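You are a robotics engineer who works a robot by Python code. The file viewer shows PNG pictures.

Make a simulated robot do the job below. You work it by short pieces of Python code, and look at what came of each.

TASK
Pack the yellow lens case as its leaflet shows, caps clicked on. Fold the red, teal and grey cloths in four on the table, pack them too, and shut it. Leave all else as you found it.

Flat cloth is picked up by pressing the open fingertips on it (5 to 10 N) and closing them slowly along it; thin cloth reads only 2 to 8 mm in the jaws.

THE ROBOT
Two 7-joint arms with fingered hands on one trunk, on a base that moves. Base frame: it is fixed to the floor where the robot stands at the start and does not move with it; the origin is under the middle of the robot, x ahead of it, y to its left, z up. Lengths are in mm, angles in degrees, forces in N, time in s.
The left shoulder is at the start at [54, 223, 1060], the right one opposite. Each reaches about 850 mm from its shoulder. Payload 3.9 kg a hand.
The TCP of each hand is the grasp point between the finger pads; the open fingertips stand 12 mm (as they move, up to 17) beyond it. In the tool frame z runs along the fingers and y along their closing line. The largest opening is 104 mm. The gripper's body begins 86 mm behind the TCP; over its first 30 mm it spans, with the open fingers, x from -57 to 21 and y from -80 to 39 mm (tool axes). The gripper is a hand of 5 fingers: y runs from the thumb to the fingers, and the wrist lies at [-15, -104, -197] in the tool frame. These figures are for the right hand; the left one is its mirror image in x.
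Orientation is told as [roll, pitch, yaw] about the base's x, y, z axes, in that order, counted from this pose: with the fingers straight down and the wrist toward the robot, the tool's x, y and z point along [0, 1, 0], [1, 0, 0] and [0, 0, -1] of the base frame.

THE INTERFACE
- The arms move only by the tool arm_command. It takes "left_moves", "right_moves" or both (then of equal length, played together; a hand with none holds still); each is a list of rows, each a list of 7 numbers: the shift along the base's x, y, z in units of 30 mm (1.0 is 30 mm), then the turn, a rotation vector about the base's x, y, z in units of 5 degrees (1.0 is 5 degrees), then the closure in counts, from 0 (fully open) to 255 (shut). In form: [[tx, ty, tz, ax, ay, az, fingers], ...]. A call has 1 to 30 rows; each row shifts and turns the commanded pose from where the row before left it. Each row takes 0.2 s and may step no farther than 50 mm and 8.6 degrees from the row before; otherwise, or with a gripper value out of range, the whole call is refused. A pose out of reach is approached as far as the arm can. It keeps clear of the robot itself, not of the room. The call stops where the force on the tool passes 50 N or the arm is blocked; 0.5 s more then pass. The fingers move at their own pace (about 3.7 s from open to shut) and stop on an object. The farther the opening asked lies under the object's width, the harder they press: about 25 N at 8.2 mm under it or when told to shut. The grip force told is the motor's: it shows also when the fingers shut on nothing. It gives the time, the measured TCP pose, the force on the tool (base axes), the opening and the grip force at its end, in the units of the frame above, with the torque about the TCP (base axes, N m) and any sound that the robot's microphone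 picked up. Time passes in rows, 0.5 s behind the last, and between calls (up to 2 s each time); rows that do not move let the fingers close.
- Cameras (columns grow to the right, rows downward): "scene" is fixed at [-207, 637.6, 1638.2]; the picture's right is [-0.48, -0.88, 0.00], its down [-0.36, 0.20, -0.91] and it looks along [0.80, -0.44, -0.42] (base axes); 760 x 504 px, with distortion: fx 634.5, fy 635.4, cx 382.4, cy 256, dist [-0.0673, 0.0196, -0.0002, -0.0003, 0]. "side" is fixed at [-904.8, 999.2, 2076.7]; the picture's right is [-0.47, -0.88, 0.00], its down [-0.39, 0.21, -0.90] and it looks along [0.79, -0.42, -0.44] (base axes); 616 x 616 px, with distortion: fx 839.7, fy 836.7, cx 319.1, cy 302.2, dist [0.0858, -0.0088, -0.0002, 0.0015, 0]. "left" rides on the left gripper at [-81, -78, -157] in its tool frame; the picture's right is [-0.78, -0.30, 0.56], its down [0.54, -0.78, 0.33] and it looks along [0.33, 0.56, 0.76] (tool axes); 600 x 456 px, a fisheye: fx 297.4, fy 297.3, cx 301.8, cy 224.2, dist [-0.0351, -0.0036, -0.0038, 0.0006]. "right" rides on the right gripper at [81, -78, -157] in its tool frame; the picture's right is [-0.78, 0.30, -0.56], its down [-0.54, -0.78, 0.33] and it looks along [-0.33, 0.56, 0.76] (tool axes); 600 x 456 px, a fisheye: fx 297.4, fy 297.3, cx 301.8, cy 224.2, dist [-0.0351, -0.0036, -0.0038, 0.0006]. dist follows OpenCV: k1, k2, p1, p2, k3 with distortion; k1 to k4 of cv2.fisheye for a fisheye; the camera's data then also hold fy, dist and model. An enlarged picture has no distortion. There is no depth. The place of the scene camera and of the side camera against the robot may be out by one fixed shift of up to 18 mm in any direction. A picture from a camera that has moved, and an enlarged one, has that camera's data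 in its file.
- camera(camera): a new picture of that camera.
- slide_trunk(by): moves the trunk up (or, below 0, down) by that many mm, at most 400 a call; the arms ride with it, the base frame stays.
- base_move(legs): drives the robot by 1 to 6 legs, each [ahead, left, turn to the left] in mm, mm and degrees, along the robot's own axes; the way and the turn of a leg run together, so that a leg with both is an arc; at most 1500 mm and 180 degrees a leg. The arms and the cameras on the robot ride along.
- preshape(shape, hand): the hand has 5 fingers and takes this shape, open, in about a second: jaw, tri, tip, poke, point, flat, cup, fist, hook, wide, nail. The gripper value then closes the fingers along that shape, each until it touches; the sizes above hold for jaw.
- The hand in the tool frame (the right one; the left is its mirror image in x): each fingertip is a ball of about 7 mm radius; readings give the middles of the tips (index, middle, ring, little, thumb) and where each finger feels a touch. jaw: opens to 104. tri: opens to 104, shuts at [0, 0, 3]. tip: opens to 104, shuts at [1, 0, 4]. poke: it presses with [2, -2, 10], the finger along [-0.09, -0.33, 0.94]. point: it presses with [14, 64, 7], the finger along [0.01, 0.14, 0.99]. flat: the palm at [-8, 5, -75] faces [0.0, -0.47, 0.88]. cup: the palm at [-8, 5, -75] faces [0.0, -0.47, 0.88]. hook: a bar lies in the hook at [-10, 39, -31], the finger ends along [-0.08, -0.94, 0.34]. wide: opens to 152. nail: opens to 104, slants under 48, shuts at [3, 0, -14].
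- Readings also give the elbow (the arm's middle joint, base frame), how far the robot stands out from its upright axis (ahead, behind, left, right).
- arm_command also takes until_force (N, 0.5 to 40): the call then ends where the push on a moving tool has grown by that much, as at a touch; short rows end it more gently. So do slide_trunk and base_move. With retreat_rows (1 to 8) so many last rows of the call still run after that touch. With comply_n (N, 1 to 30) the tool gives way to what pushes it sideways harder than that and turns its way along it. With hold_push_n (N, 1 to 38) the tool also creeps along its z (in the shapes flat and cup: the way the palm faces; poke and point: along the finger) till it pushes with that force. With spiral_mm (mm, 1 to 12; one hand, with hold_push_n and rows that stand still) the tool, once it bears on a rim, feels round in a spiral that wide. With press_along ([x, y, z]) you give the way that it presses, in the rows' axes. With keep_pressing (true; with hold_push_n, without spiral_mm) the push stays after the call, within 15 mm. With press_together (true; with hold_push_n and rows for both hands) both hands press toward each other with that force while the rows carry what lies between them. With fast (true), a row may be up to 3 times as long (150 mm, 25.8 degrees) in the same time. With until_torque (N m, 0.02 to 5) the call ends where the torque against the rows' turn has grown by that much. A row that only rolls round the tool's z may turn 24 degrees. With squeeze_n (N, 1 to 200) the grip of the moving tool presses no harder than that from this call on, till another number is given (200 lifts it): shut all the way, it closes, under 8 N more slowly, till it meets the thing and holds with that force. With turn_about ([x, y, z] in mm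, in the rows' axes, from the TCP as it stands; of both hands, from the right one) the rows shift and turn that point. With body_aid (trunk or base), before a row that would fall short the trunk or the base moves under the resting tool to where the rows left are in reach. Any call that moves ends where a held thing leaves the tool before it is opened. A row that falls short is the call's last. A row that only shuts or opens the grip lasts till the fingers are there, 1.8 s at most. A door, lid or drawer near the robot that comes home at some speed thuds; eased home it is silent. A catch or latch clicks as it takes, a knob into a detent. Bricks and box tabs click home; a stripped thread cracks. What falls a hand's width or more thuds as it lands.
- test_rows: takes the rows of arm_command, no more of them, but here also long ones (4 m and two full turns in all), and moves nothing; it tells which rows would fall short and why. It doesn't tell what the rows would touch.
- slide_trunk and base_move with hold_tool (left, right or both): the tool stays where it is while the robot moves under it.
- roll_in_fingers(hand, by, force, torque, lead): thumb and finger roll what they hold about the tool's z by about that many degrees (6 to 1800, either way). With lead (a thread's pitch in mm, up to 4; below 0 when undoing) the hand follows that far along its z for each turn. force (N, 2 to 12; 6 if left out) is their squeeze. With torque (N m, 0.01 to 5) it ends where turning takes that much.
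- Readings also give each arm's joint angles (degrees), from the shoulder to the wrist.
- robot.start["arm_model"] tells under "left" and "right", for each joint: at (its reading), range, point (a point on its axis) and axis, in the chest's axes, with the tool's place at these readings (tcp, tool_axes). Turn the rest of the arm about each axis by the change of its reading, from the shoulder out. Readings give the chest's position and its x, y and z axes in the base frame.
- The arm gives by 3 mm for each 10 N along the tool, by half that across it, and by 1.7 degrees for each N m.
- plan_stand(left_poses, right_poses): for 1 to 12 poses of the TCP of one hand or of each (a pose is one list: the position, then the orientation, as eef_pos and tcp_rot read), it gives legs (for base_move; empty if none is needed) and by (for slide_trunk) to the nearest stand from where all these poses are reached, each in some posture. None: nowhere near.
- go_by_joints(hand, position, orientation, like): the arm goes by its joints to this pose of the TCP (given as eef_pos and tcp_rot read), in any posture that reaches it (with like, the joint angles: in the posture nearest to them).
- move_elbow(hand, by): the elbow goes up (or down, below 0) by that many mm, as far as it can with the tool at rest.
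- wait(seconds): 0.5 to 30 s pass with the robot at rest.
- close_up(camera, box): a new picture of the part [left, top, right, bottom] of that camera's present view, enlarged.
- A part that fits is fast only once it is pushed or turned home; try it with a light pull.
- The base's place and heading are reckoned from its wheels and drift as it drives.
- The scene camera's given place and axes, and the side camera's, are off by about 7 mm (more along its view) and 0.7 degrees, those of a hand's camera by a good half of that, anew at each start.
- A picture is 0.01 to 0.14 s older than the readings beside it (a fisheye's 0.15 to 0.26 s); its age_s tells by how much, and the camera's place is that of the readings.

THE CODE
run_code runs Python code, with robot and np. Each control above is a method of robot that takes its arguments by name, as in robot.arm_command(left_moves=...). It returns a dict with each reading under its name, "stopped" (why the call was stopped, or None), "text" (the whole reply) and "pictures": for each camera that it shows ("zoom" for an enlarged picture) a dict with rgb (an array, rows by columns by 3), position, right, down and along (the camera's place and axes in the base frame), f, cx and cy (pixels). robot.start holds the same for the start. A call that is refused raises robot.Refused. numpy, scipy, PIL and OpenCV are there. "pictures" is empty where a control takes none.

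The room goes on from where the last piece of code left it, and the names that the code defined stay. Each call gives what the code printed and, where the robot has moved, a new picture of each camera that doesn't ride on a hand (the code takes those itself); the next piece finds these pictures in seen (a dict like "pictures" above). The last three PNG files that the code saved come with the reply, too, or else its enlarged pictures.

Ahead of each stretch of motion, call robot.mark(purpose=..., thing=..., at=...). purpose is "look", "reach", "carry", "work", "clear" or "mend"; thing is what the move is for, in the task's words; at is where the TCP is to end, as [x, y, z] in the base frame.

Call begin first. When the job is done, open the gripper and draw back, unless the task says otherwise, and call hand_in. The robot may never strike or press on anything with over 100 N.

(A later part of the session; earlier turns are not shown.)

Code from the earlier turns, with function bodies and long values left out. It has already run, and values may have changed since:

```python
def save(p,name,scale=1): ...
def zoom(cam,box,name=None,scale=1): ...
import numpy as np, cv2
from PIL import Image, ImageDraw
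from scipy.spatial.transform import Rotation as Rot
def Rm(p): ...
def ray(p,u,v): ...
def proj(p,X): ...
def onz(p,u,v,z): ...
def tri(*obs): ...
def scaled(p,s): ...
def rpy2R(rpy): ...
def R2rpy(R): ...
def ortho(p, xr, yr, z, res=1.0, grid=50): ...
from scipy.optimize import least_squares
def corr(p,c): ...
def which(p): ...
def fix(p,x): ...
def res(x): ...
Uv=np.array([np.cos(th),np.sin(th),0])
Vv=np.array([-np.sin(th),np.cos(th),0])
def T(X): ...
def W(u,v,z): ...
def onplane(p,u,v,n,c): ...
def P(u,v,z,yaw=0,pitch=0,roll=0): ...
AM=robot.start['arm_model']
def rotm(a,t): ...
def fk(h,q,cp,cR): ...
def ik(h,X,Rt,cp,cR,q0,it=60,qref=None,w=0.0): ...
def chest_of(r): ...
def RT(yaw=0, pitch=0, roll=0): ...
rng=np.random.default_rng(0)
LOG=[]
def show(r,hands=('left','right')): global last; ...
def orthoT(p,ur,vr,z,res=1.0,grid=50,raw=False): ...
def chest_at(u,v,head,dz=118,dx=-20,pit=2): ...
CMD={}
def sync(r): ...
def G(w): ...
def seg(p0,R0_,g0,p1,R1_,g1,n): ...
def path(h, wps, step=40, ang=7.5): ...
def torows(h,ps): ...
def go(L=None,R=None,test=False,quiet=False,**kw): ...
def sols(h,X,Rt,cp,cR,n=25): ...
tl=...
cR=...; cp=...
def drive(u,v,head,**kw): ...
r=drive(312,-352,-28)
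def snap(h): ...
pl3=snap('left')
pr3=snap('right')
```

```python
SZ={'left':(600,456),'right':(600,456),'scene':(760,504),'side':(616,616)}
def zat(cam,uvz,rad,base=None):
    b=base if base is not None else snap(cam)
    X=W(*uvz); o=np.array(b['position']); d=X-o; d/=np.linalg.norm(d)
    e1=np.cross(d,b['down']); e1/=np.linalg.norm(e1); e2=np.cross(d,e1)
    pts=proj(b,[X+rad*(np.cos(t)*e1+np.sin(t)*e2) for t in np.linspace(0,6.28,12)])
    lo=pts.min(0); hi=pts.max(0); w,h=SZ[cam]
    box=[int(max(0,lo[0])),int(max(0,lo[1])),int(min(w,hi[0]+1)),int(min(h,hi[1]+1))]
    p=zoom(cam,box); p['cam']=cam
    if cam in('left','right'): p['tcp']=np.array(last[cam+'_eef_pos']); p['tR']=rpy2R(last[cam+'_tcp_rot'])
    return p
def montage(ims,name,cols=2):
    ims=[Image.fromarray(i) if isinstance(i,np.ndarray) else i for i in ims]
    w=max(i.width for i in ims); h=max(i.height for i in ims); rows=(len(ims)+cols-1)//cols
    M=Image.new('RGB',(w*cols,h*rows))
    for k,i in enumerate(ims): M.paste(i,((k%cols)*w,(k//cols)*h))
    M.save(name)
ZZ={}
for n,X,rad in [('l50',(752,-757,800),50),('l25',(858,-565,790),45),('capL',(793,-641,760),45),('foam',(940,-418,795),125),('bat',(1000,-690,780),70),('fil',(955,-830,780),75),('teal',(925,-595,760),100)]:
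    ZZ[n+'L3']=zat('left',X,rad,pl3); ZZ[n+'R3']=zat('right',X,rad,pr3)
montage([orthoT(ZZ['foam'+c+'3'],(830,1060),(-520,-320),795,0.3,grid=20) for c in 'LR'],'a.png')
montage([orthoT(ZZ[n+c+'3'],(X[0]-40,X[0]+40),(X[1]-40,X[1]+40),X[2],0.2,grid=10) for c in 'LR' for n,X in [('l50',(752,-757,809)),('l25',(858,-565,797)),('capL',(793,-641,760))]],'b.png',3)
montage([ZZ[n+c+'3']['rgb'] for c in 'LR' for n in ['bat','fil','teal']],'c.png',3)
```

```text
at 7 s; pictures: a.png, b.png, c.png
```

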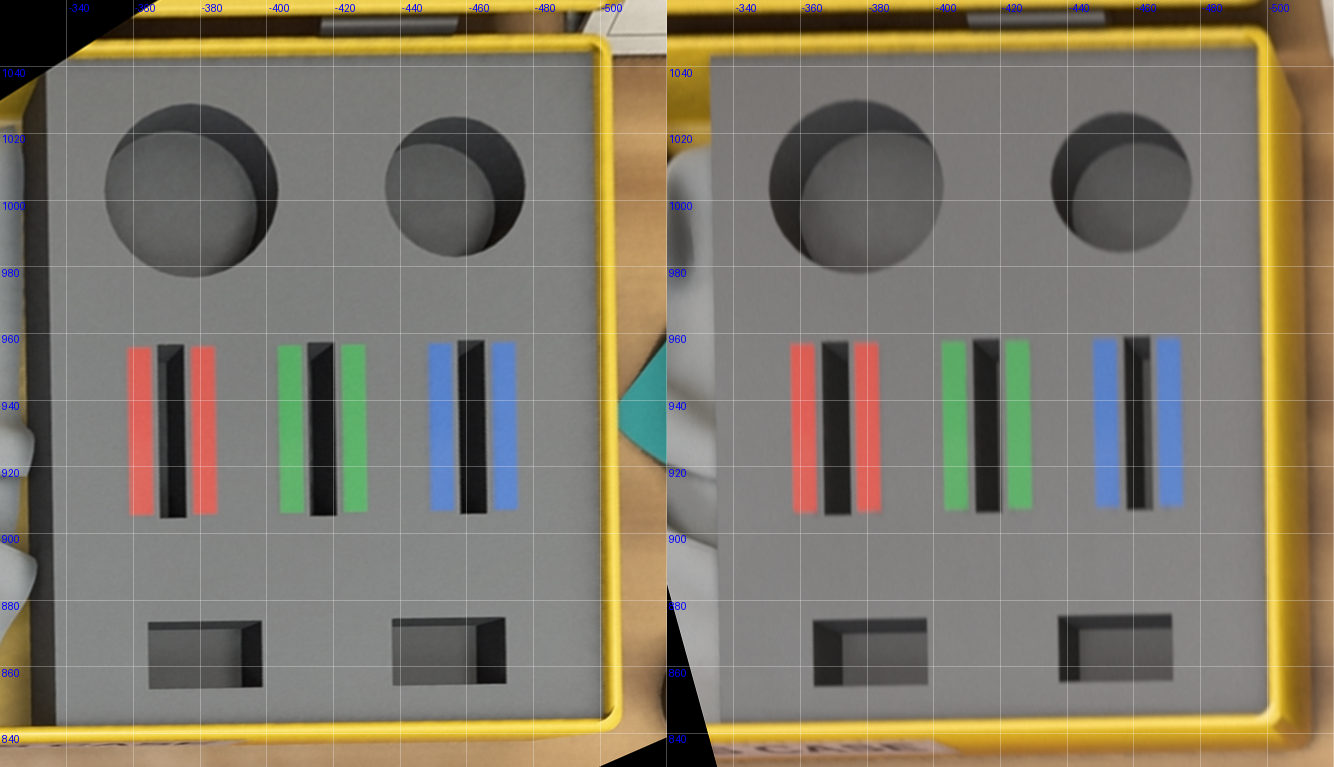

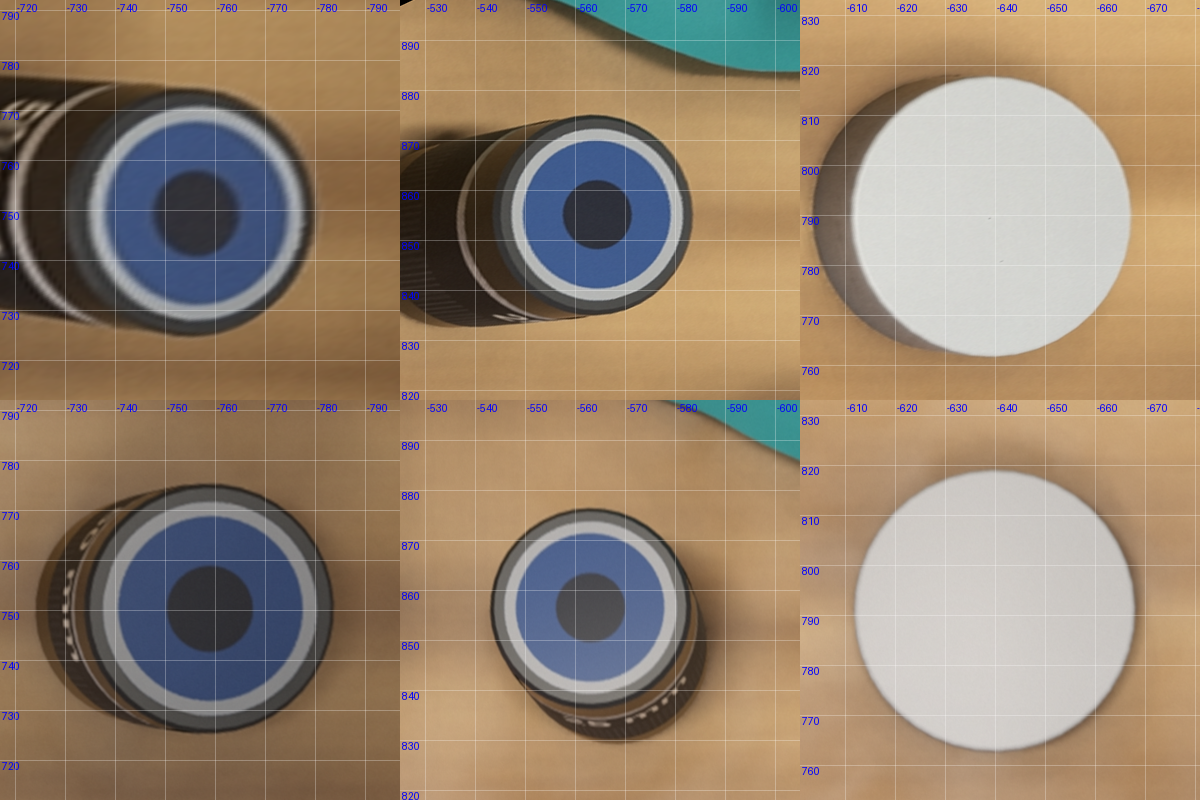

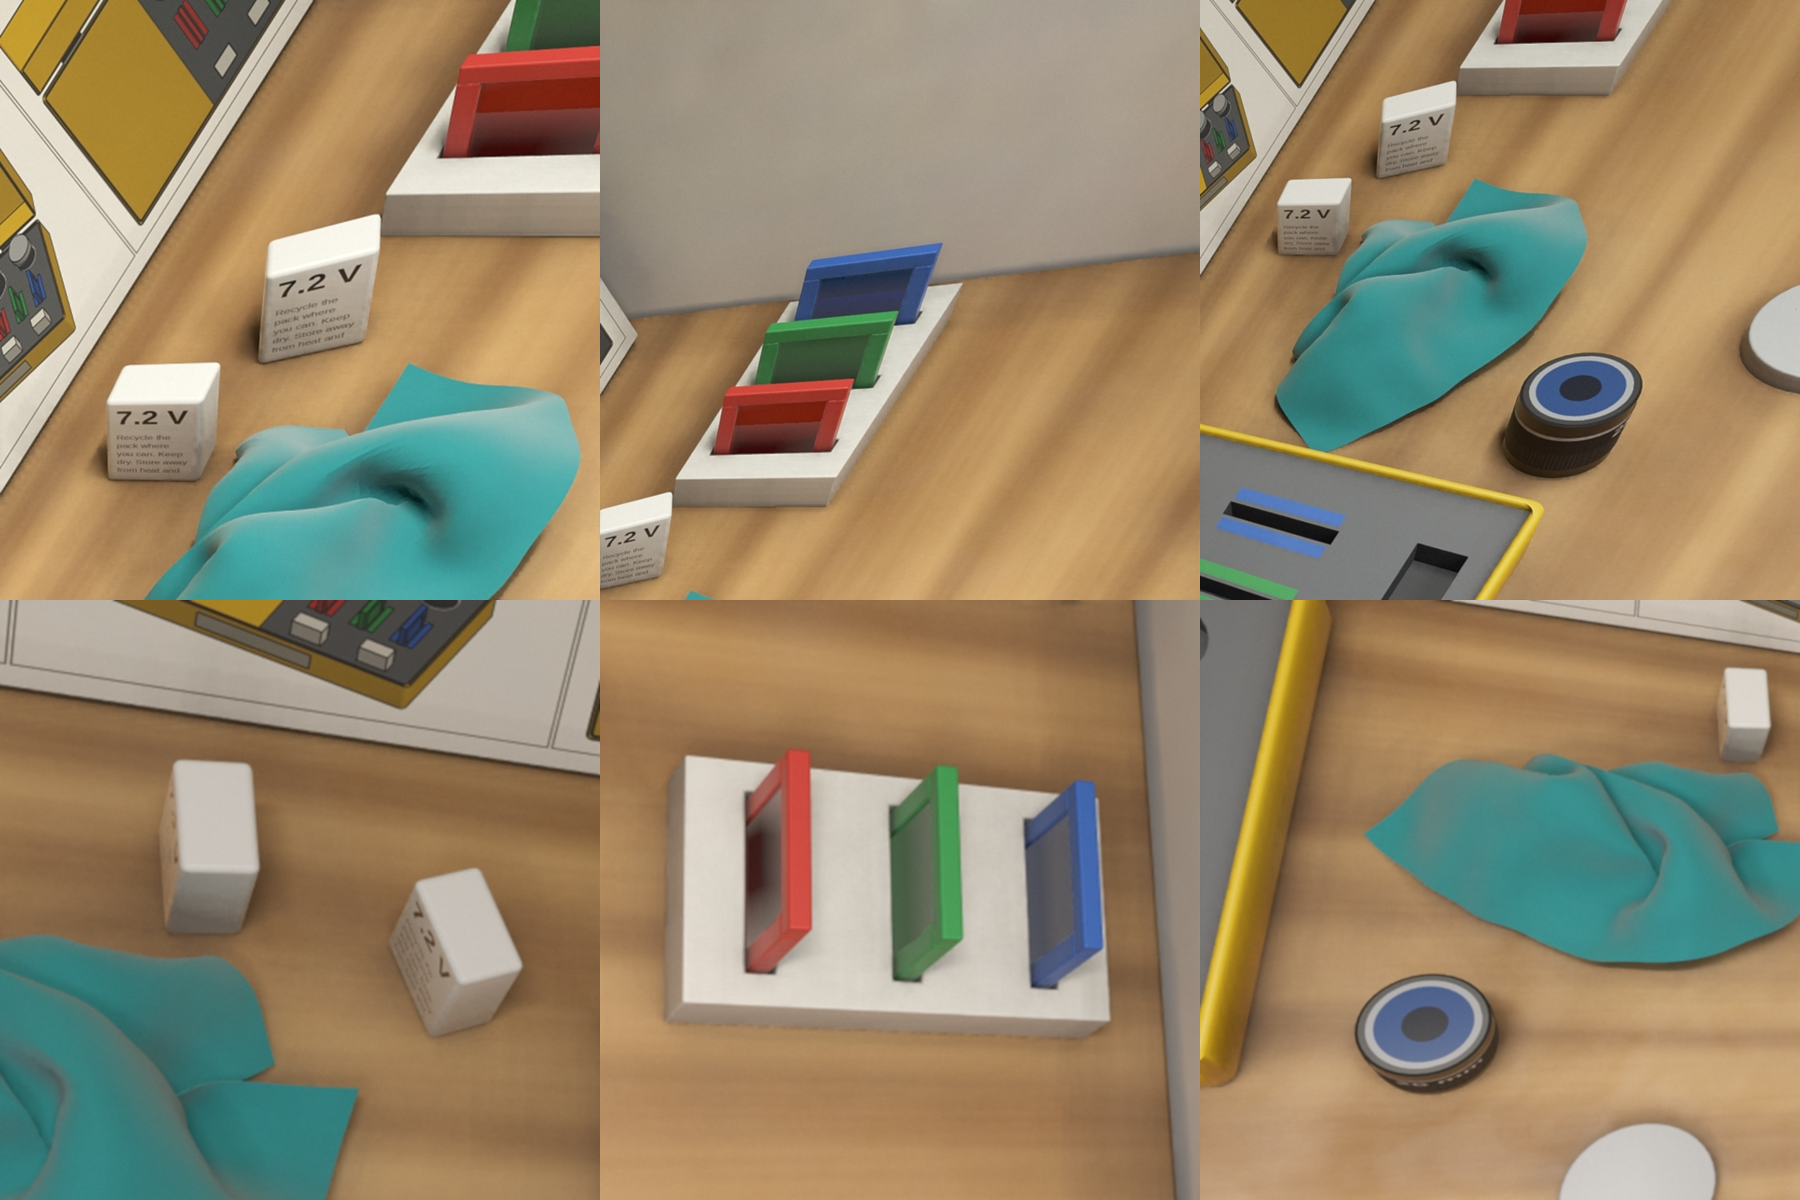

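```python
robot.mark(purpose='reach',thing='50 mm lens',at=list(W(750,-758,795)))
r=robot.preshape(shape='tri',hand='left'); print(r['left_fingertips'])
go(L=[dict(p=(870,-430,930),R=RT(-42),g=G(76))]); print(last['left_fingertips'])
pl4=snap('left'); save(pl4,'a.png',2)
ZZ['foamL4']=zat('left',(940,-418,795),125,pl4); ZZ['l25L4']=zat('left',(856,-564,790),45,pl4); ZZ['capLL4']=zat('left',(790,-639,760),45,pl4)
orthoT(ZZ['foamL4'],(830,1060),(-520,-320),795,0.3,grid=20).save('b.png')
```

```text
[[-8.8, 58.7, 3.2], [8.9, 58.7, 3.9], [26.1, -8.1, -52.2], [37.7, -10.0, -56.3], [0.6, -59.9, 2.5]]
t 11.1 stopped: None
L UVz [ 869.1 -430.4  931.9] ypr [-42.1  -0.2  -0.2] F [ 0.2 -0.1  0.2] M [0.03, 0.04, 0.01] w 75.2 gf 0.0 elb [ 707.9  -85.9 1009. ] q [47.2, 38.8, -38.4, 107.0, 41.8, -83.1, 29.1]
  > left joints allow a turn about the tool's z of: [190.0, -140.0]
[[-9.6, 44.6, 4.0], [8.8, 45.1, 4.6], [24.9, -7.3, -54.6], [37.0, -7.8, -62.0], [0.3, -45.4, 2.9]]
at 11 s; pictures: scene, side, a.png, b.png
```

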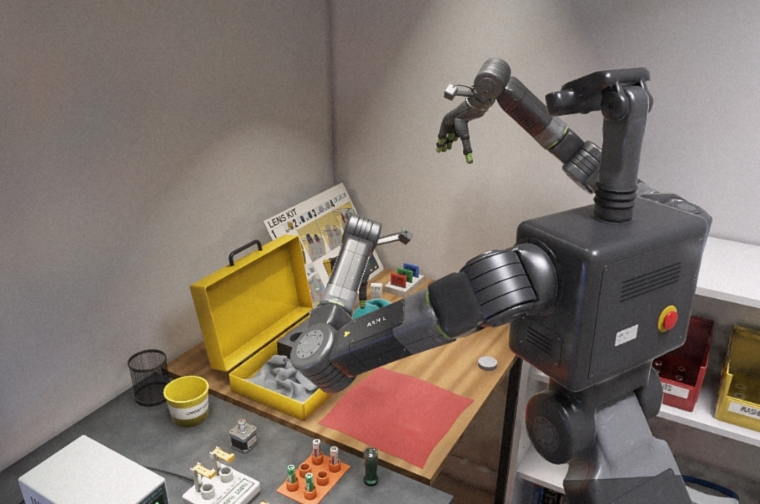

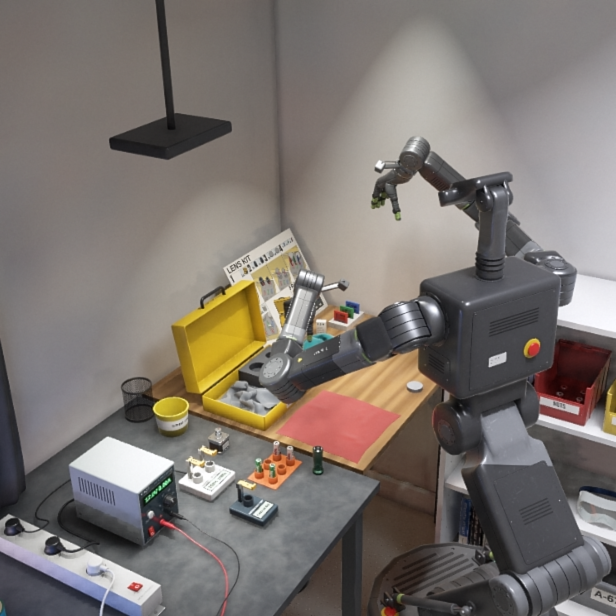

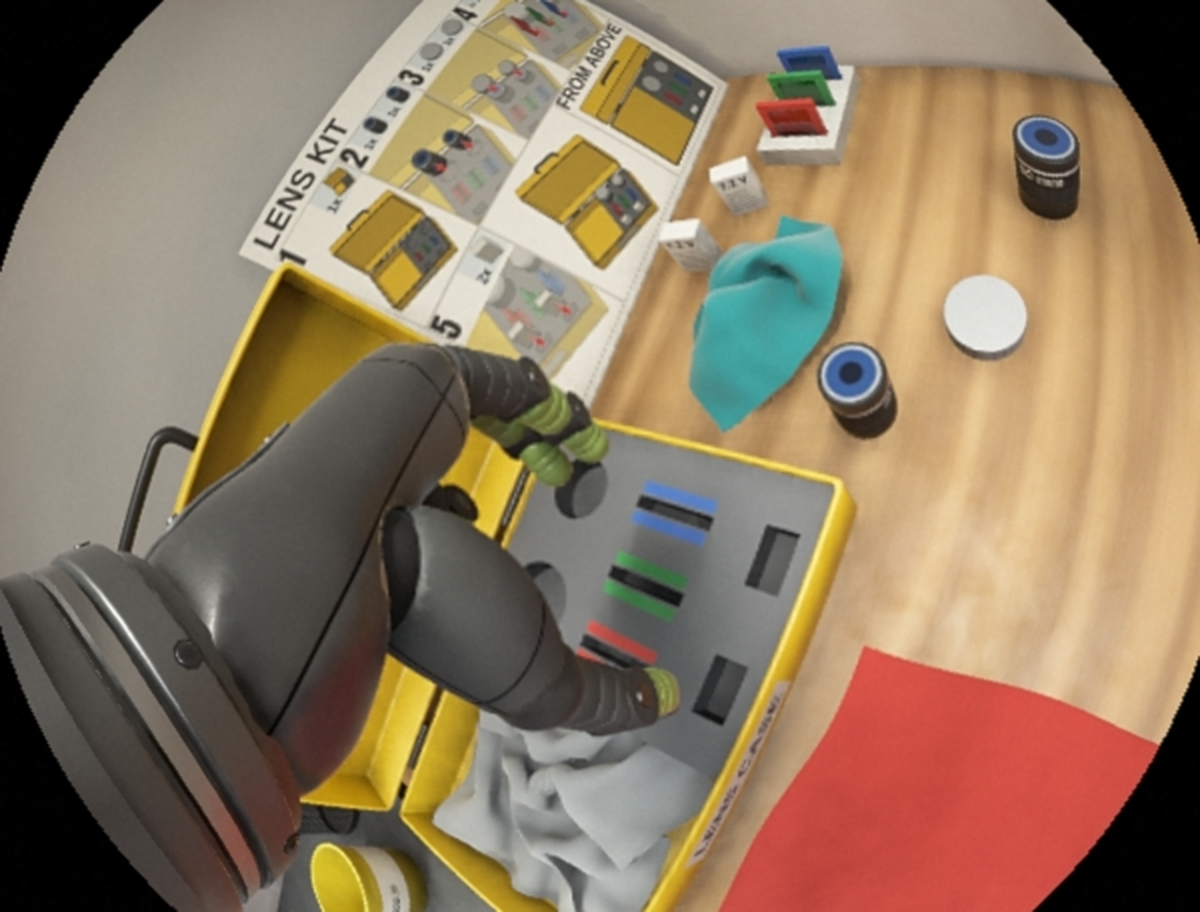

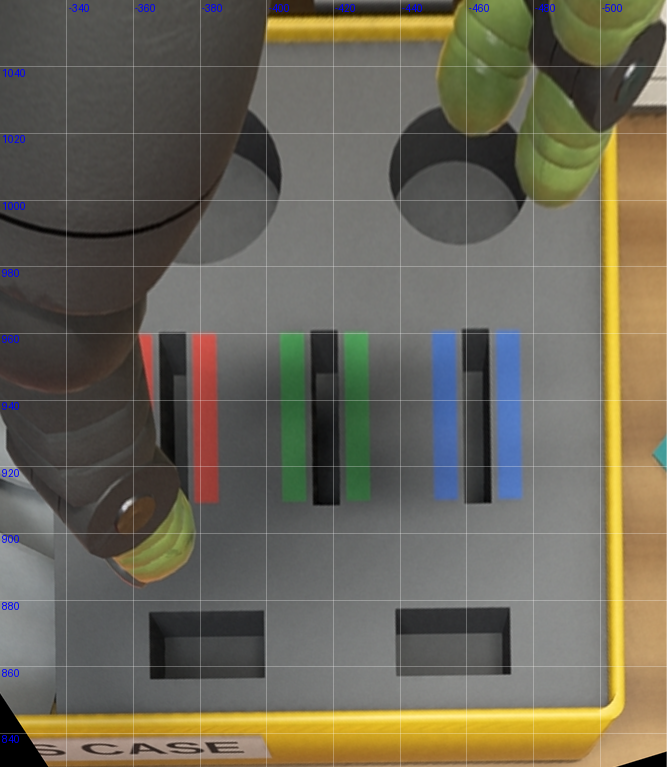

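```python
ZZ['l50L4']=zat('left',(750,-758,800),50,pl4)
ZZ['filL4']=zat('left',(955,-830,780),75,pl4); ZZ['batL4']=zat('left',(1000,-690,780),70,pl4)
go(L=[dict(p=(790,-640,880),R=RT(-55)),dict(p=(751,-758,850),R=RT(-60))])
pl5=snap('left'); save(pl5,'a.png',2)
ZZ['l50L5']=zat('left',(750,-758,800),50,pl5)
for n,X,rad in [('capL',(790,-639,760),45),('capS',(586,-570,760),40),('fil',(955,-830,780),75)]:
    try: ZZ[n+'L5']=zat('left',X,rad,pl5)
    except Exception as e: print(n,e)
ZZ['capSR3']=zat('right',(586,-570,760),40,pr3)
orthoT(ZZ['l50L5'],(700,800),(-808,-708),809,0.15,grid=10).save('b.png')
```

```text
t 13.5 stopped: None
L UVz [ 749.5 -760.   852. ] ypr [-60.    0.4   0.1] F [ 0.5 -0.1  0.1] M [0.05, 0.09, -0.01] w 75.2 gf 0.2 elb [ 665.  -361.1 1048. ] q [65.9, -8.4, -68.8, 53.6, 37.7, -59.9, 28.9]
  > left joints allow a turn about the tool's z of: [40.0, -50.0]
capS 461 is not a number from 0 to 456
at 14 s; pictures: scene, side, a.png, b.png
```

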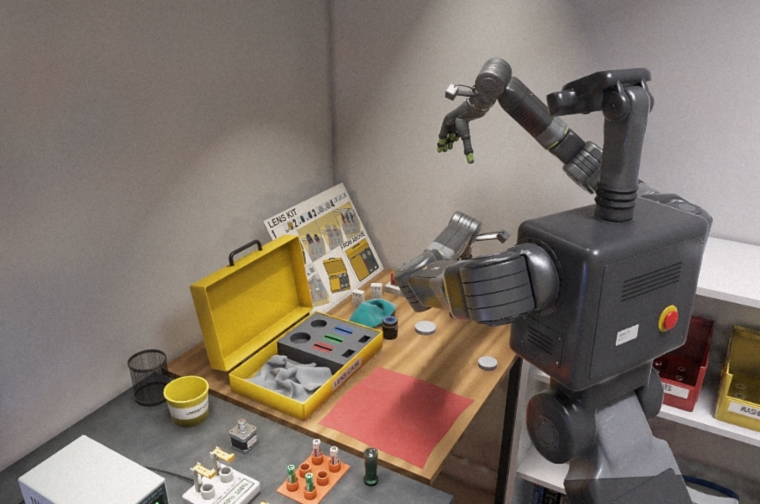

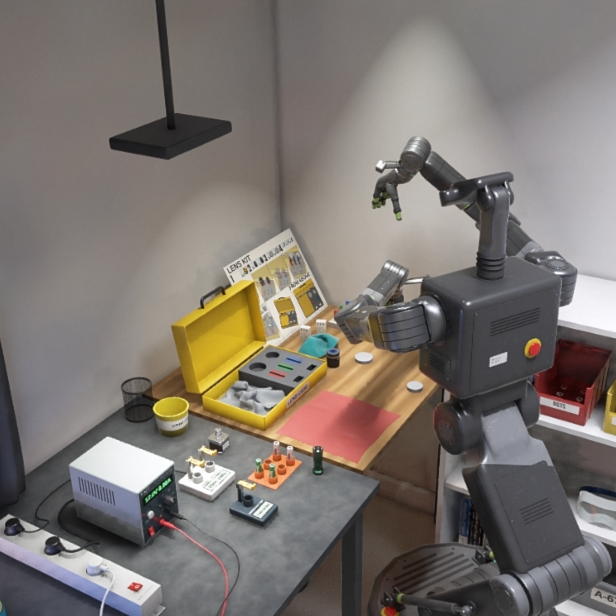

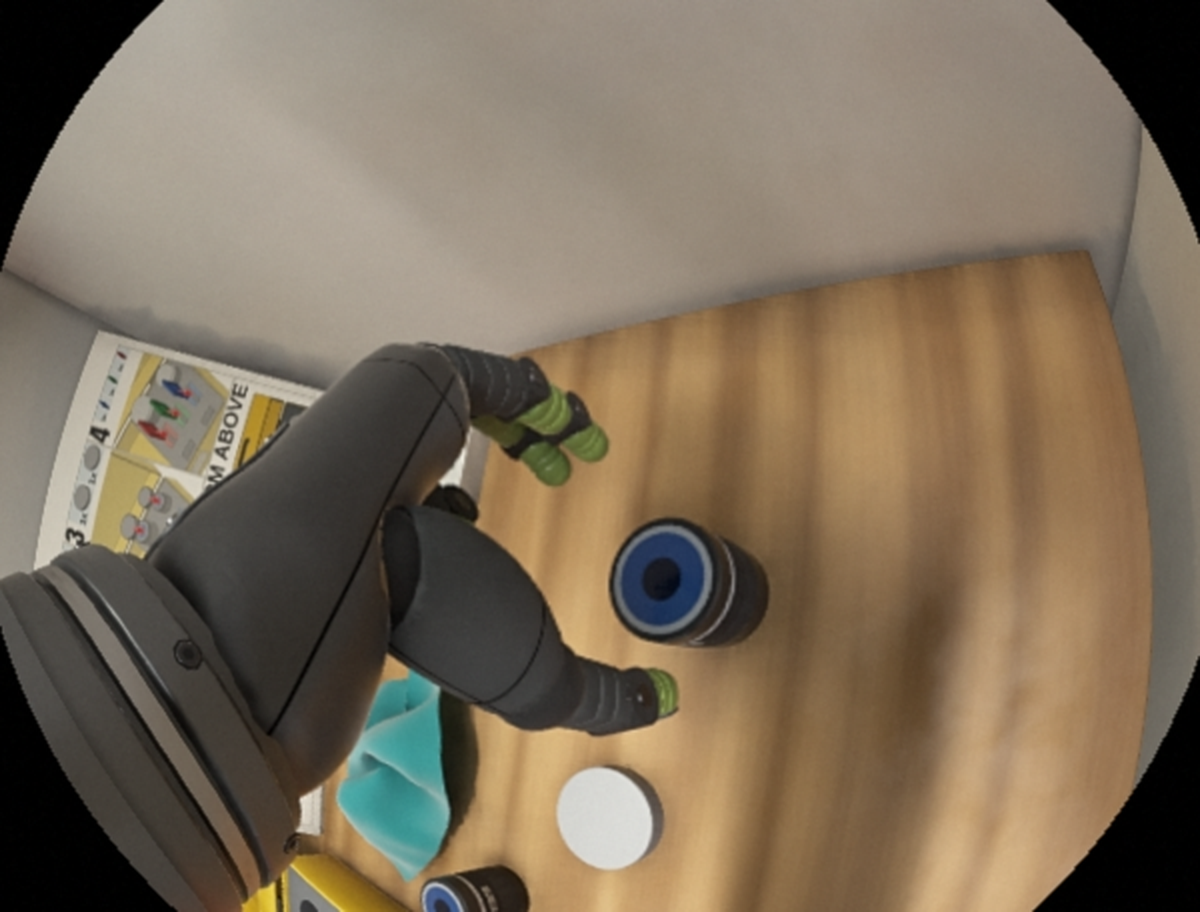

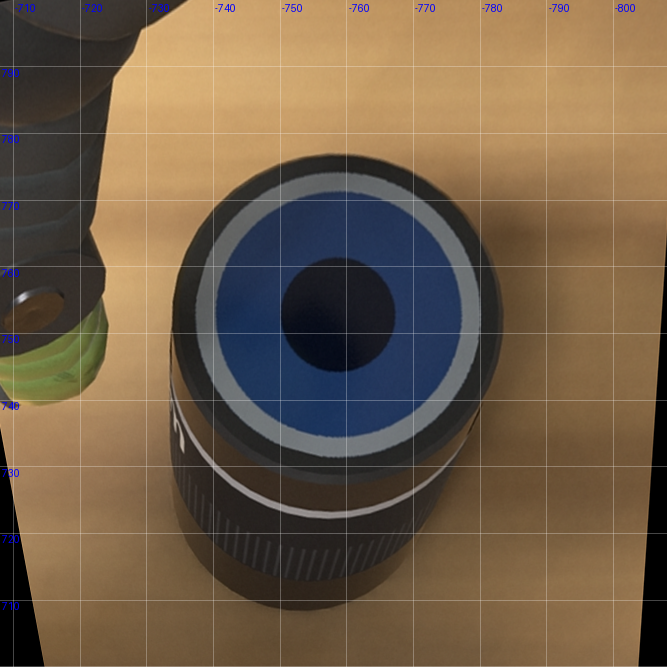

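```python
open('feat.py','w').write('''
def o2uv(ur,vr,res,c,r_): return ur[1]-r_*res, vr[1]-c*res
def circ(p,c,z,rad,sign,band=3.5,res=0.15,arc=None,ch=None,it=2):
    # fit a circle edge near radius rad round c on plane z; sign=+1: brighter outside
    c=np.array(c,float)
    for k in range(it):
        A=np.radians(np.arange(0,360,3.) if arc is None else np.arange(arc[0],arc[1],2.)); rr=np.arange(rad-band,rad+band,res)
        u=c[0]+np.cos(A)[:,None]*rr; v=c[1]+np.sin(A)[:,None]*rr
        uv=proj(p,u[...,None]*Uv+v[...,None]*Vv+np.array([0,0,z])).astype(np.float32)
        im=cv2.remap(p['rgb'],uv[...,0],uv[...,1],cv2.INTER_LINEAR,borderMode=cv2.BORDER_REPLICATE).astype(np.float32)
        g=im@np.array(ch if ch is not None else [1,1,1],np.float32)
        g=cv2.GaussianBlur(g,(0,0),sigmaX=1.5,sigmaY=0.3); d=np.gradient(g,axis=1)*sign; j=d.argmax(1); w=d.max(1)
        pu=u[np.arange(len(A)),j]; pv=v[np.arange(len(A)),j]; ok=w>0.3*np.percentile(w,75)
        s=least_squares(lambda x:np.hypot(pu[ok]-x[0],pv[ok]-x[1])-x[2],[c[0],c[1],rad],loss='cauchy',f_scale=0.2)
        c=s.x[:2]; rad=s.x[2]; band=min(band,1.8)
    return c,rad,float(np.median(np.abs(s.fun)))
def blob(p,c,z,half,test,res=0.2,area=None):
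    ur=(c[0]-half[0],c[0]+half[0]); vr=(c[1]-half[1],c[1]+half[1])
    im=orthoT(p,ur,vr,z,res,raw=True).astype(float); m=test(im).astype(np.uint8)
    m=cv2.morphologyEx(m,cv2.MORPH_OPEN,np.ones((3,3)))
    n,lab,st,ce=cv2.connectedComponentsWithStats(m); out=[]
    for i in range(1,n):
        if area and not(area[0]<st[i,4]*res*res<area[1]): continue
        out.append((np.array(o2uv(ur,vr,res,*ce[i])),st[i,4]*res*res,lab==i))
    return out
isred=lambda im:(im[...,0]>1.35*im[...,1])&(im[...,0]>1.35*im[...,2])&(im[...,1]<1.3*im[...,2])
isgreen=lambda im:(im[...,1]>1.22*im[...,0])&(im[...,1]>1.15*im[...,2])&(im[...,2]>0.95*im[...,0])
isblue=lambda im:(im[...,2]>1.45*im[...,0])&(im[...,2]>1.2*im[...,1])
STR={'r':(931,-371.5,isred),'g':(932,-416.5,isgreen),'b':(933,-461.5,isblue)}
def strips(p,z=795):
    out={}
    for k,(u,v,t) in STR.items():
        for c,a,m in blob(p,(u,v),z,(36,22),t,area=(320,440)):
            out['s'+k+('0' if c[1]>v else '1')]=proj(p,W(c[0],c[1],z))
    return out
def lensc(p,c,z,rad):
    b=blob(p,c,z,(rad+10,rad+10),isblue,area=(rad*rad,rad*rad*4))
    c0=max(b,key=lambda a:a[1])[0] if b else c
    return circ(p,c0,z,rad,+1,band=2.2)
def hc(p,x):
    # apply a mount correction (tool frame) to a hand picture
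    tR=p['tR']; return corr(p,np.r_[tR@x[:3],tR@x[3:6]])
''')
exec(open('feat.py').read())
OB=[]
def addob(name,p,uv): OB.append((name,p,np.array(uv,float)))
for k in ['foamL3','foamR3','foamL4']:
    s=strips(ZZ[k]); print(k,list(s))
    for n,uv in s.items(): addob(n,ZZ[k],uv)
for k in ['l50L3','l50R3','l50L4','l50L5']:
    c,rad,e=lensc(ZZ[k],(751,-758),809,18.4); print(k,c,rad,e); addob('l50',ZZ[k],proj(ZZ[k],W(*c,809)))
for k in ['l25L3','l25R3','l25L4']:
    c,rad,e=lensc(ZZ[k],(856,-564),797,14.7); print(k,c,rad,e); addob('l25',ZZ[k],proj(ZZ[k],W(*c,797)))
isw=lambda im:(im[...,2]>0.85*im[...,0])&(im[...,2]>150)
def capc(p,c,z,rad):
    b=blob(p,c,z,(rad+12,rad+12),isw,area=(rad*rad*2,rad*rad*4)); c0=b[0][0]
    return circ(p,c0,z,rad,-1,band=2.2,ch=[0,0,1])
for k in ['capLL3','capLR3','capLL4','capLL5']:
    c,rad,e=capc(ZZ[k],(791,-640),760,28); print(k,c,rad,e); addob('capL',ZZ[k],proj(ZZ[k],W(*c,760)))
print(capc(ZZ['capSR3'],(586,-570),760,23))
```

```text
foamL3 ['sr1', 'sr0', 'sg1', 'sg0', 'sb0', 'sb1']
foamR3 ['sr1', 'sr0', 'sg1', 'sg0', 'sb0', 'sb1']
foamL4 ['sr1', 'sg0', 'sg1', 'sb0', 'sb1']
l50L3 [ 749.4 -756.2] 18.32641307413038 0.020212124716529445
l50R3 [ 750.4 -759. ] 18.42597323555084 3.197442310920451e-14
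l50L4 [ 751.1 -759.3] 18.396153164934724 0.016350882381949816
l50L5 [ 752.9 -758.7] 18.425593036371126 0.0034759139903126623
l25L3 [ 855.2 -564.3] 14.771144737561185 0.002506579311295276
l25R3 [ 856.6 -562.9] 14.827134493619148 1.9539925233402755e-14
l25L4 [ 858.5 -565.8] 14.943743474376362 2.5757174171303632e-14
capLL3 [ 789.8 -639.1] 27.923959711022285 0.006726586666168544
capLR3 [ 791.  -639.9] 27.97024091146711 0.002041877463478059
capLL4 [ 792.  -641.4] 28.10616606481812 0.0017418289552857402
capLL5 [ 795.1 -638.9] 28.17059834776414 0.004036436449828429
(array([ 585.3, -569.7]), np.float64(23.030008956317815), 0.04560290861952332)
at 14 s; pictures: none, as the robot has not moved
```

```python
def bundle(OB,verbose=True,sp=0.4,sr=0.05):
    names=sorted({o[0] for o in OB}); key=lambda p:(p['cam'],)+tuple(np.round(p['tcp'],0))
    poses=sorted({key(o[1]) for o in OB})
    rays=[]
    for n,p,uv in OB:
        o,d=ray(p,*uv); rays.append((names.index(n),poses.index(key(p)),0 if p['cam']=='left' else 1,o,d,p['tR'],p['tcp']))
    def solve(x):
        As=np.zeros((len(names),3,3)); bs=np.zeros((len(names),3)); L=[]
        for ni,pi,ci,o,d,tR,tcp in rays:
            m=x[6*ci:6*ci+6]; e=x[12+6*pi:18+6*pi]
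            o2=o+tR@m[:3]+e[:3]; w=np.radians(tR@m[3:]+e[3:]); d2=d+np.cross(w,d); d2/=np.linalg.norm(d2)
            M=np.eye(3)-np.outer(d2,d2); As[ni]+=M; bs[ni]+=M@o2; L.append((ni,o2,M))
        X=np.linalg.solve(As+np.eye(3)*1e-9,bs[...,None])[...,0]
        return X,np.array([M@(X[ni]-o2) for ni,o2,M in L])
    def f(x):
        X,r_=solve(x); e=x[12:].reshape(-1,6)
        return np.r_[r_.ravel()/0.12,x[:3]/2.5,x[3:6]/0.3,x[6:9]/2.5,x[9:12]/0.3,e[:,:3].ravel()/sp,e[:,3:].ravel()/sr]
    s=least_squares(f,np.zeros(12+6*len(poses)),loss='soft_l1',f_scale=2); X,r_=solve(s.x)
    cov=np.linalg.inv(s.jac.T@s.jac)
    if verbose:
        print('left',s.x[:6].round(2).tolist(),'+-',np.sqrt(np.diag(cov))[:6].round(2).tolist()); print('right',s.x[6:12].round(2).tolist(),'+-',np.sqrt(np.diag(cov))[6:12].round(2).tolist())
        print('rms',np.sqrt((r_**2).sum(1).mean()).round(2),'max',np.linalg.norm(r_,axis=1).max().round(2))
        for k,e in zip(poses,s.x[12:].reshape(-1,6)): print('  ',k[0],T(k[1:]),T(e[:3]),e[3:].round(2).tolist())
        for n,x_ in zip(names,X): print(n,T(x_),end='; ')
        print()
    return {'left':s.x[:6],'right':s.x[6:12]},{n:T(x_) for n,x_ in zip(names,X)}
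MC,PT=bundle(OB)
def C(p): return hc(p,MC[p['cam']])
# fingertips seen by the left camera
tp=np.array(last['left_eef_pos']); tR=rpy2R(last['left_tcp_rot'])
F=zat('left',T(tp),75,pl5); tips=np.array(last['left_fingertips']); print(tips)
im=Image.fromarray(scaled(F,2)['rgb']); d=ImageDraw.Draw(im)
for q,col in [(scaled(F,2),'red'),(scaled(C(F),2),'cyan')]:
    for t in tips[[0,1,4]]:
        X=tp+tR@t; uv=proj(q,X); rr=7*q['f']/((X-q['position'])@q['along']); d.ellipse([uv[0]-rr,uv[1]-rr,uv[0]+rr,uv[1]+rr],outline=col)
im.save('a.png')
```

```text
left [-1.0, -0.74, -0.66, -0.18, -0.07, -0.21] +- [1.83, 1.89, 1.85, 0.15, 0.11, 0.14]
right [-0.29, 0.37, 0.6, -0.06, 0.03, -0.05] +- [1.92, 1.96, 1.86, 0.19, 0.16, 0.15]
rms 0.03 max 0.07
   left [ 914.3 -200.5 1153. ] [ 0.1 -0.1  0.1] [-0.02, -0.04, -0.02]
   left [ 869.6 -430.3  932. ] [-0.1  0.2 -0.4] [0.02, 0.03, 0.01]
   left [ 749.8 -759.7  852. ] [-0.  -0.   0.2] [-0.0, 0.0, 0.02]
   right [ 778.5 -737.3 1207. ] [ 0. -0. -0.] [0.0, -0.0, 0.0]
capL [ 791.6 -640.2  763.8]; l25 [ 856.2 -563.9  802.7]; l50 [ 751.4 -758.8  811.1]; sb0 [ 932.7 -453.2  798.8]; sb1 [ 932.9 -472.2  798.9]; sg0 [ 931.8 -408.2  798.9]; sg1 [ 932.1 -427.2  799. ]; sr0 [ 931.  -363.2  799. ]; sr1 [ 931.3 -382.2  799. ]; 
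[[ -9.6  44.6   4. ]
 [  8.8  45.1   4.6]
 [ 24.9  -7.3 -54.6]
 [ 37.   -7.8 -62. ]
 [  0.3 -45.4   2.9]]
at 14 s; pictures: a.png
```

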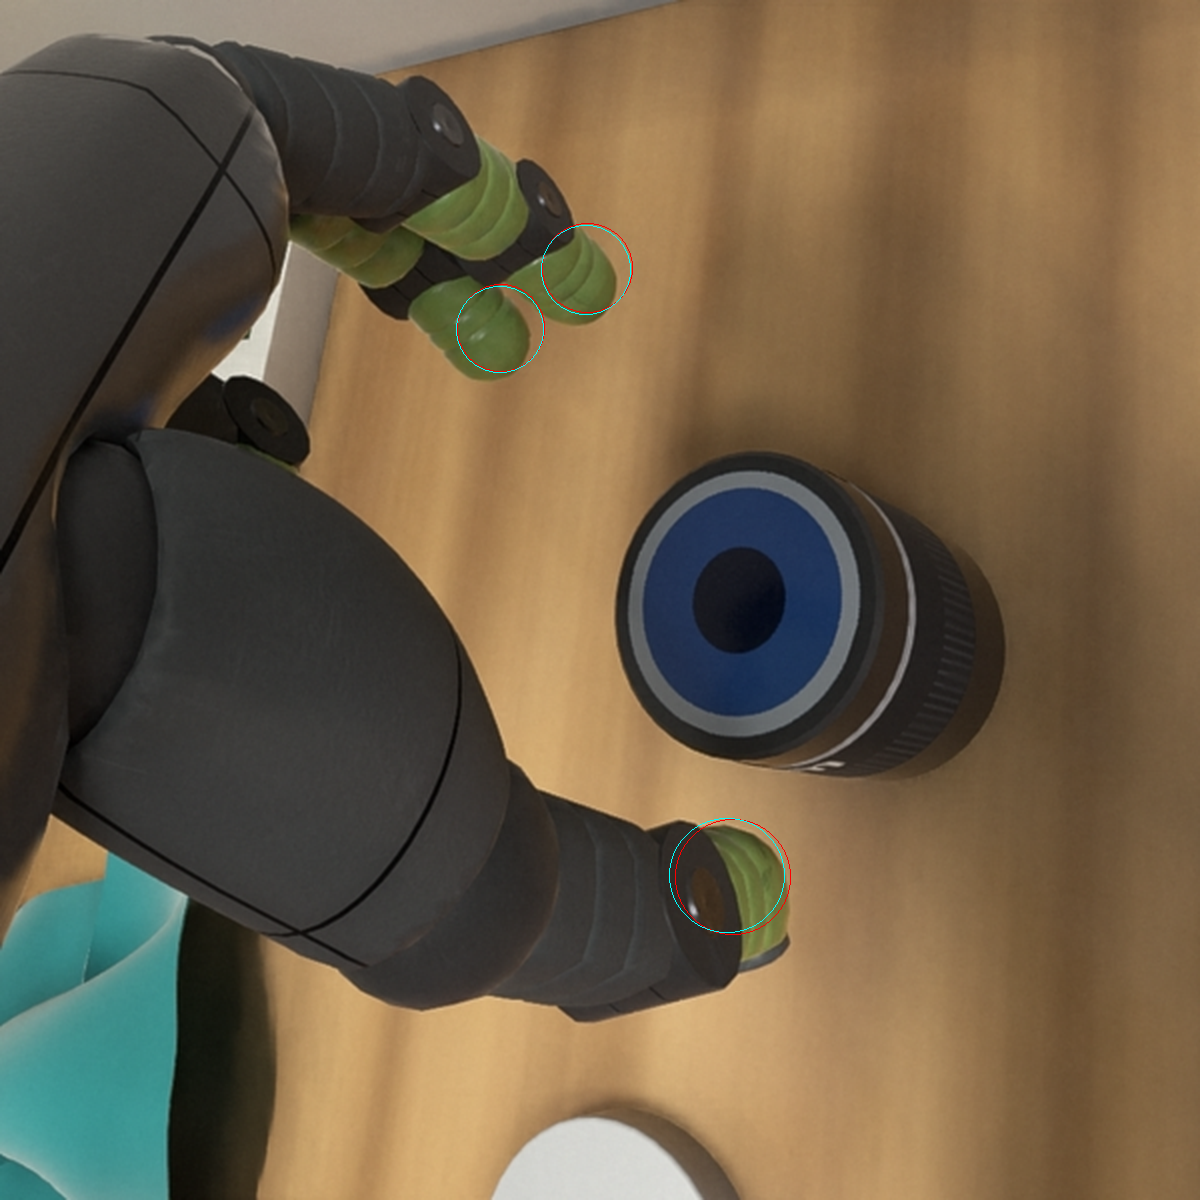

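```python
sync(last)
go(L=[dict(p=(751.4,-758.8,795),R=RT(-60),g=G(66),step=20)])
sync(last)
go(L=[dict(g=255,n=2)],squeeze_n=15); print(last['text'])
```

```text
t 15.1 stopped: None
L UVz [ 751.8 -758.2  794.8] ypr [-60.   -0.2   0.1] F [ 0.5 -0.5  0.3] M [0.13, 0.08, 0.0] w 65.5 gf 0.0 elb [ 663.5 -363.7 1049. ] q [66.8, -8.8, -82.3, 46.6, 44.3, -48.2, 33.3]
  > left joints allow a turn about the tool's z of: [30.0, -40.0]
t 17.1 stopped: None
L UVz [ 751.8 -758.2  794.6] ypr [-60.   -0.2   0.1] F [ 0.6 -0.7  0.3] M [0.11, 0.04, 0.03] w 42.0 gf 15.3 elb [ 663.5 -363.7 1048. ] q [66.8, -8.8, -82.3, 46.6, 44.3, -48.1, 33.3]
  > left_touch: [[-7.9, 24.3, 3.6], [8.0, 22.6, 4.4], -, -, [-1.0, -25.4, 2.9]]
  > left joints allow a turn about the tool's z of: [30.0, -40.0]
time: 17.1
left_eef_pos: [1034.9, -262.7, 794.6]
left_tcp_rot: [0.1, -0.2, -29.0]
left_ft_force: [0.9, -0.3, 0.3]
left_mean force: [0.75, -0.23, 0.32]
left_moment: [0.08, 0.09, 0.03]
left_grip_width: 42.0
left_grip_force: 15.3
left_shape: tri
left_fingertips: [[-8.1, 27.7, 3.5], [8.4, 28.1, 3.9], [24.3, -7.3, -62.2], [36.8, -7.4, -67.0], [0.0, -30.2, 3.2]]
left_touch: [[-7.9, 24.3, 3.6], [8.0, 22.6, 4.4], -, -, [-1.0, -25.4, 2.9]]
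left_joint angles: [66.8, -8.8, -82.3, 46.6, 44.3, -48.1, 33.3]
left_elbow: [756.0, 30.0, 1048.0]
right_eef_pos: [1047.9, -233.7, 1206.4]
right_tcp_rot: [0.1, 0.1, 2.5]
right_ft_force: [0.1, 0.2, 0.3]
right_mean force: [0.04, 0.12, 0.16]
right_moment: [-0.04, 0.04, -0.01]
right_grip_width: 103.6
right_grip_force: 0.1
right_shape: jaw
right_fingertips: [[5.5, 57.7, 2.0], [-10.8, 59.8, 3.9], [-28.7, 58.8, 0.3], [-44.0, 55.8, -18.7], [0.3, -58.6, 1.4]]
right_joint angles: [95.3, 19.0, -50.4, 75.3, 51.4, -104.2, 40.0]
right_elbow: [797.0, -437.0, 1213.0]
left joints allow a turn about the tool's z of: [30.0, -40.0]
trunk travel left (down, up): [-298.0, 93.0]
robot x, y, heading: [451.1, -135.1, 2.4]
stands out: [670.0, 370.0, 280.0, 400.0]
chest position: [433.7, -138.1, 1182.9]
chest axes: [[0.9985, 0.0415, -0.0359], [-0.0415, 0.9991, 0.0011], [0.0359, 0.0004, 0.9994]]
at 17 s; pictures: scene, side
```

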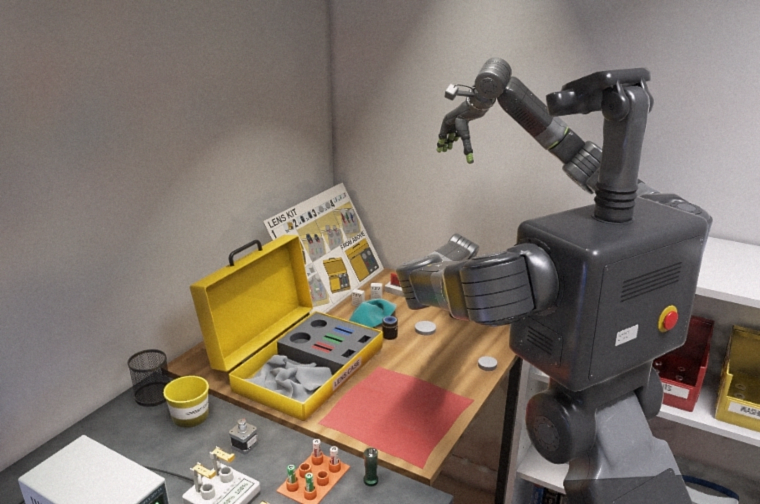

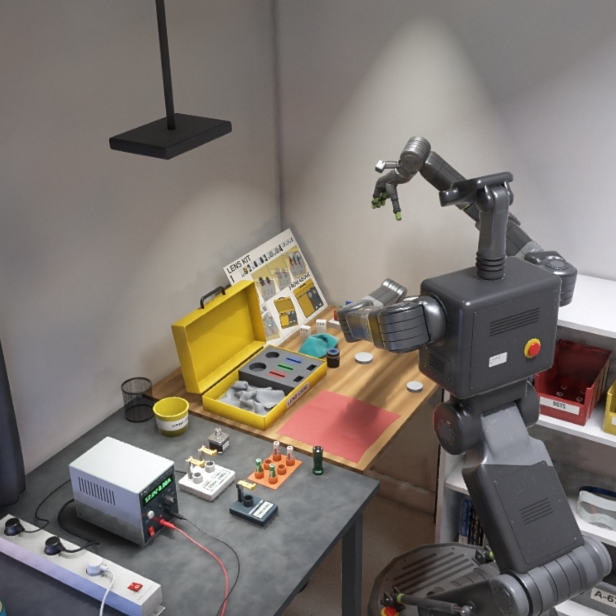

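```python
for k in ['foamL3','foamR3']:
    print(k,circ(C(ZZ[k]),(1002,-377),799,26,+1),circ(C(ZZ[k]),(1003,-456),799,21,+1))
Z=zat('left',(751,-758,800),50); c,rad,e=lensc(C(Z),(751.4,-758.8),811.1,18.4); print('gripped',c,rad)
def intool(uvz,h): return rpy2R(last[h+'_tcp_rot']).T@(W(*uvz)-np.array(last[h+'_eef_pos']))
print('lens top in tool',intool((*c,811.1),'left'))
sync(last)
robot.mark(purpose='carry',thing='50 mm lens',at=list(W(1002,-377,822)))
go(L=[dict(d=(0,0,40),step=25),dict(p=(800,-680,880),R=RT(-55)),dict(p=(960,-420,880),R=RT(-28)),dict(p=(1001,-377,855),R=RT(-22),step=25)])
pl6=snap('left'); save(pl6,'a.png',2)
ZZ['foamL6']=zat('left',(960,-400,799),110,pl6); ZZ['hL6']=zat('left',(1002,-377,830),60,pl6); save(ZZ['hL6'],'b.png',2)
ZZ['hR6']=zat('right',(1002,-377,830),70); save(ZZ['hR6'],'c.png',2)
```

```text
foamL3 (array([1002.5, -377.7]), np.float64(25.900009675190013), 0.013596853301958589) (array([1004. , -456.4]), np.float64(20.931399697828805), 0.010618615371280171)
foamR3 (array([1002.8, -378.7]), np.float64(25.86768144545989), 0.03852073135234235) (array([1004.2, -457.6]), np.float64(20.83485556963543), 0.03264872429577004)
gripped [ 749.8 -757. ] 18.22389605034055
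lens top in tool [ -1.1  -2.  -16.5]
t 21.4 stopped: None
L UVz [1000.4 -376.8  854.9] ypr [-22.3  -0.2  -0.1] F [-0.4 -0.  -1.7] M [0.01, -0.05, 0.02] w 40.9 gf 14.8 elb [ 741.3  -71.  1088. ] q [67.3, 46.5, -74.4, 79.8, 47.4, -56.6, 47.5]
  > left_touch: [[-7.6, 24.1, 4.0], [8.5, 22.3, 4.2], -, -, [-1.8, -24.6, 2.7]]
  > left joints allow a turn about the tool's z of: [80.0, -100.0]
at 21 s; pictures: scene, side, a.png, b.png, c.png
```

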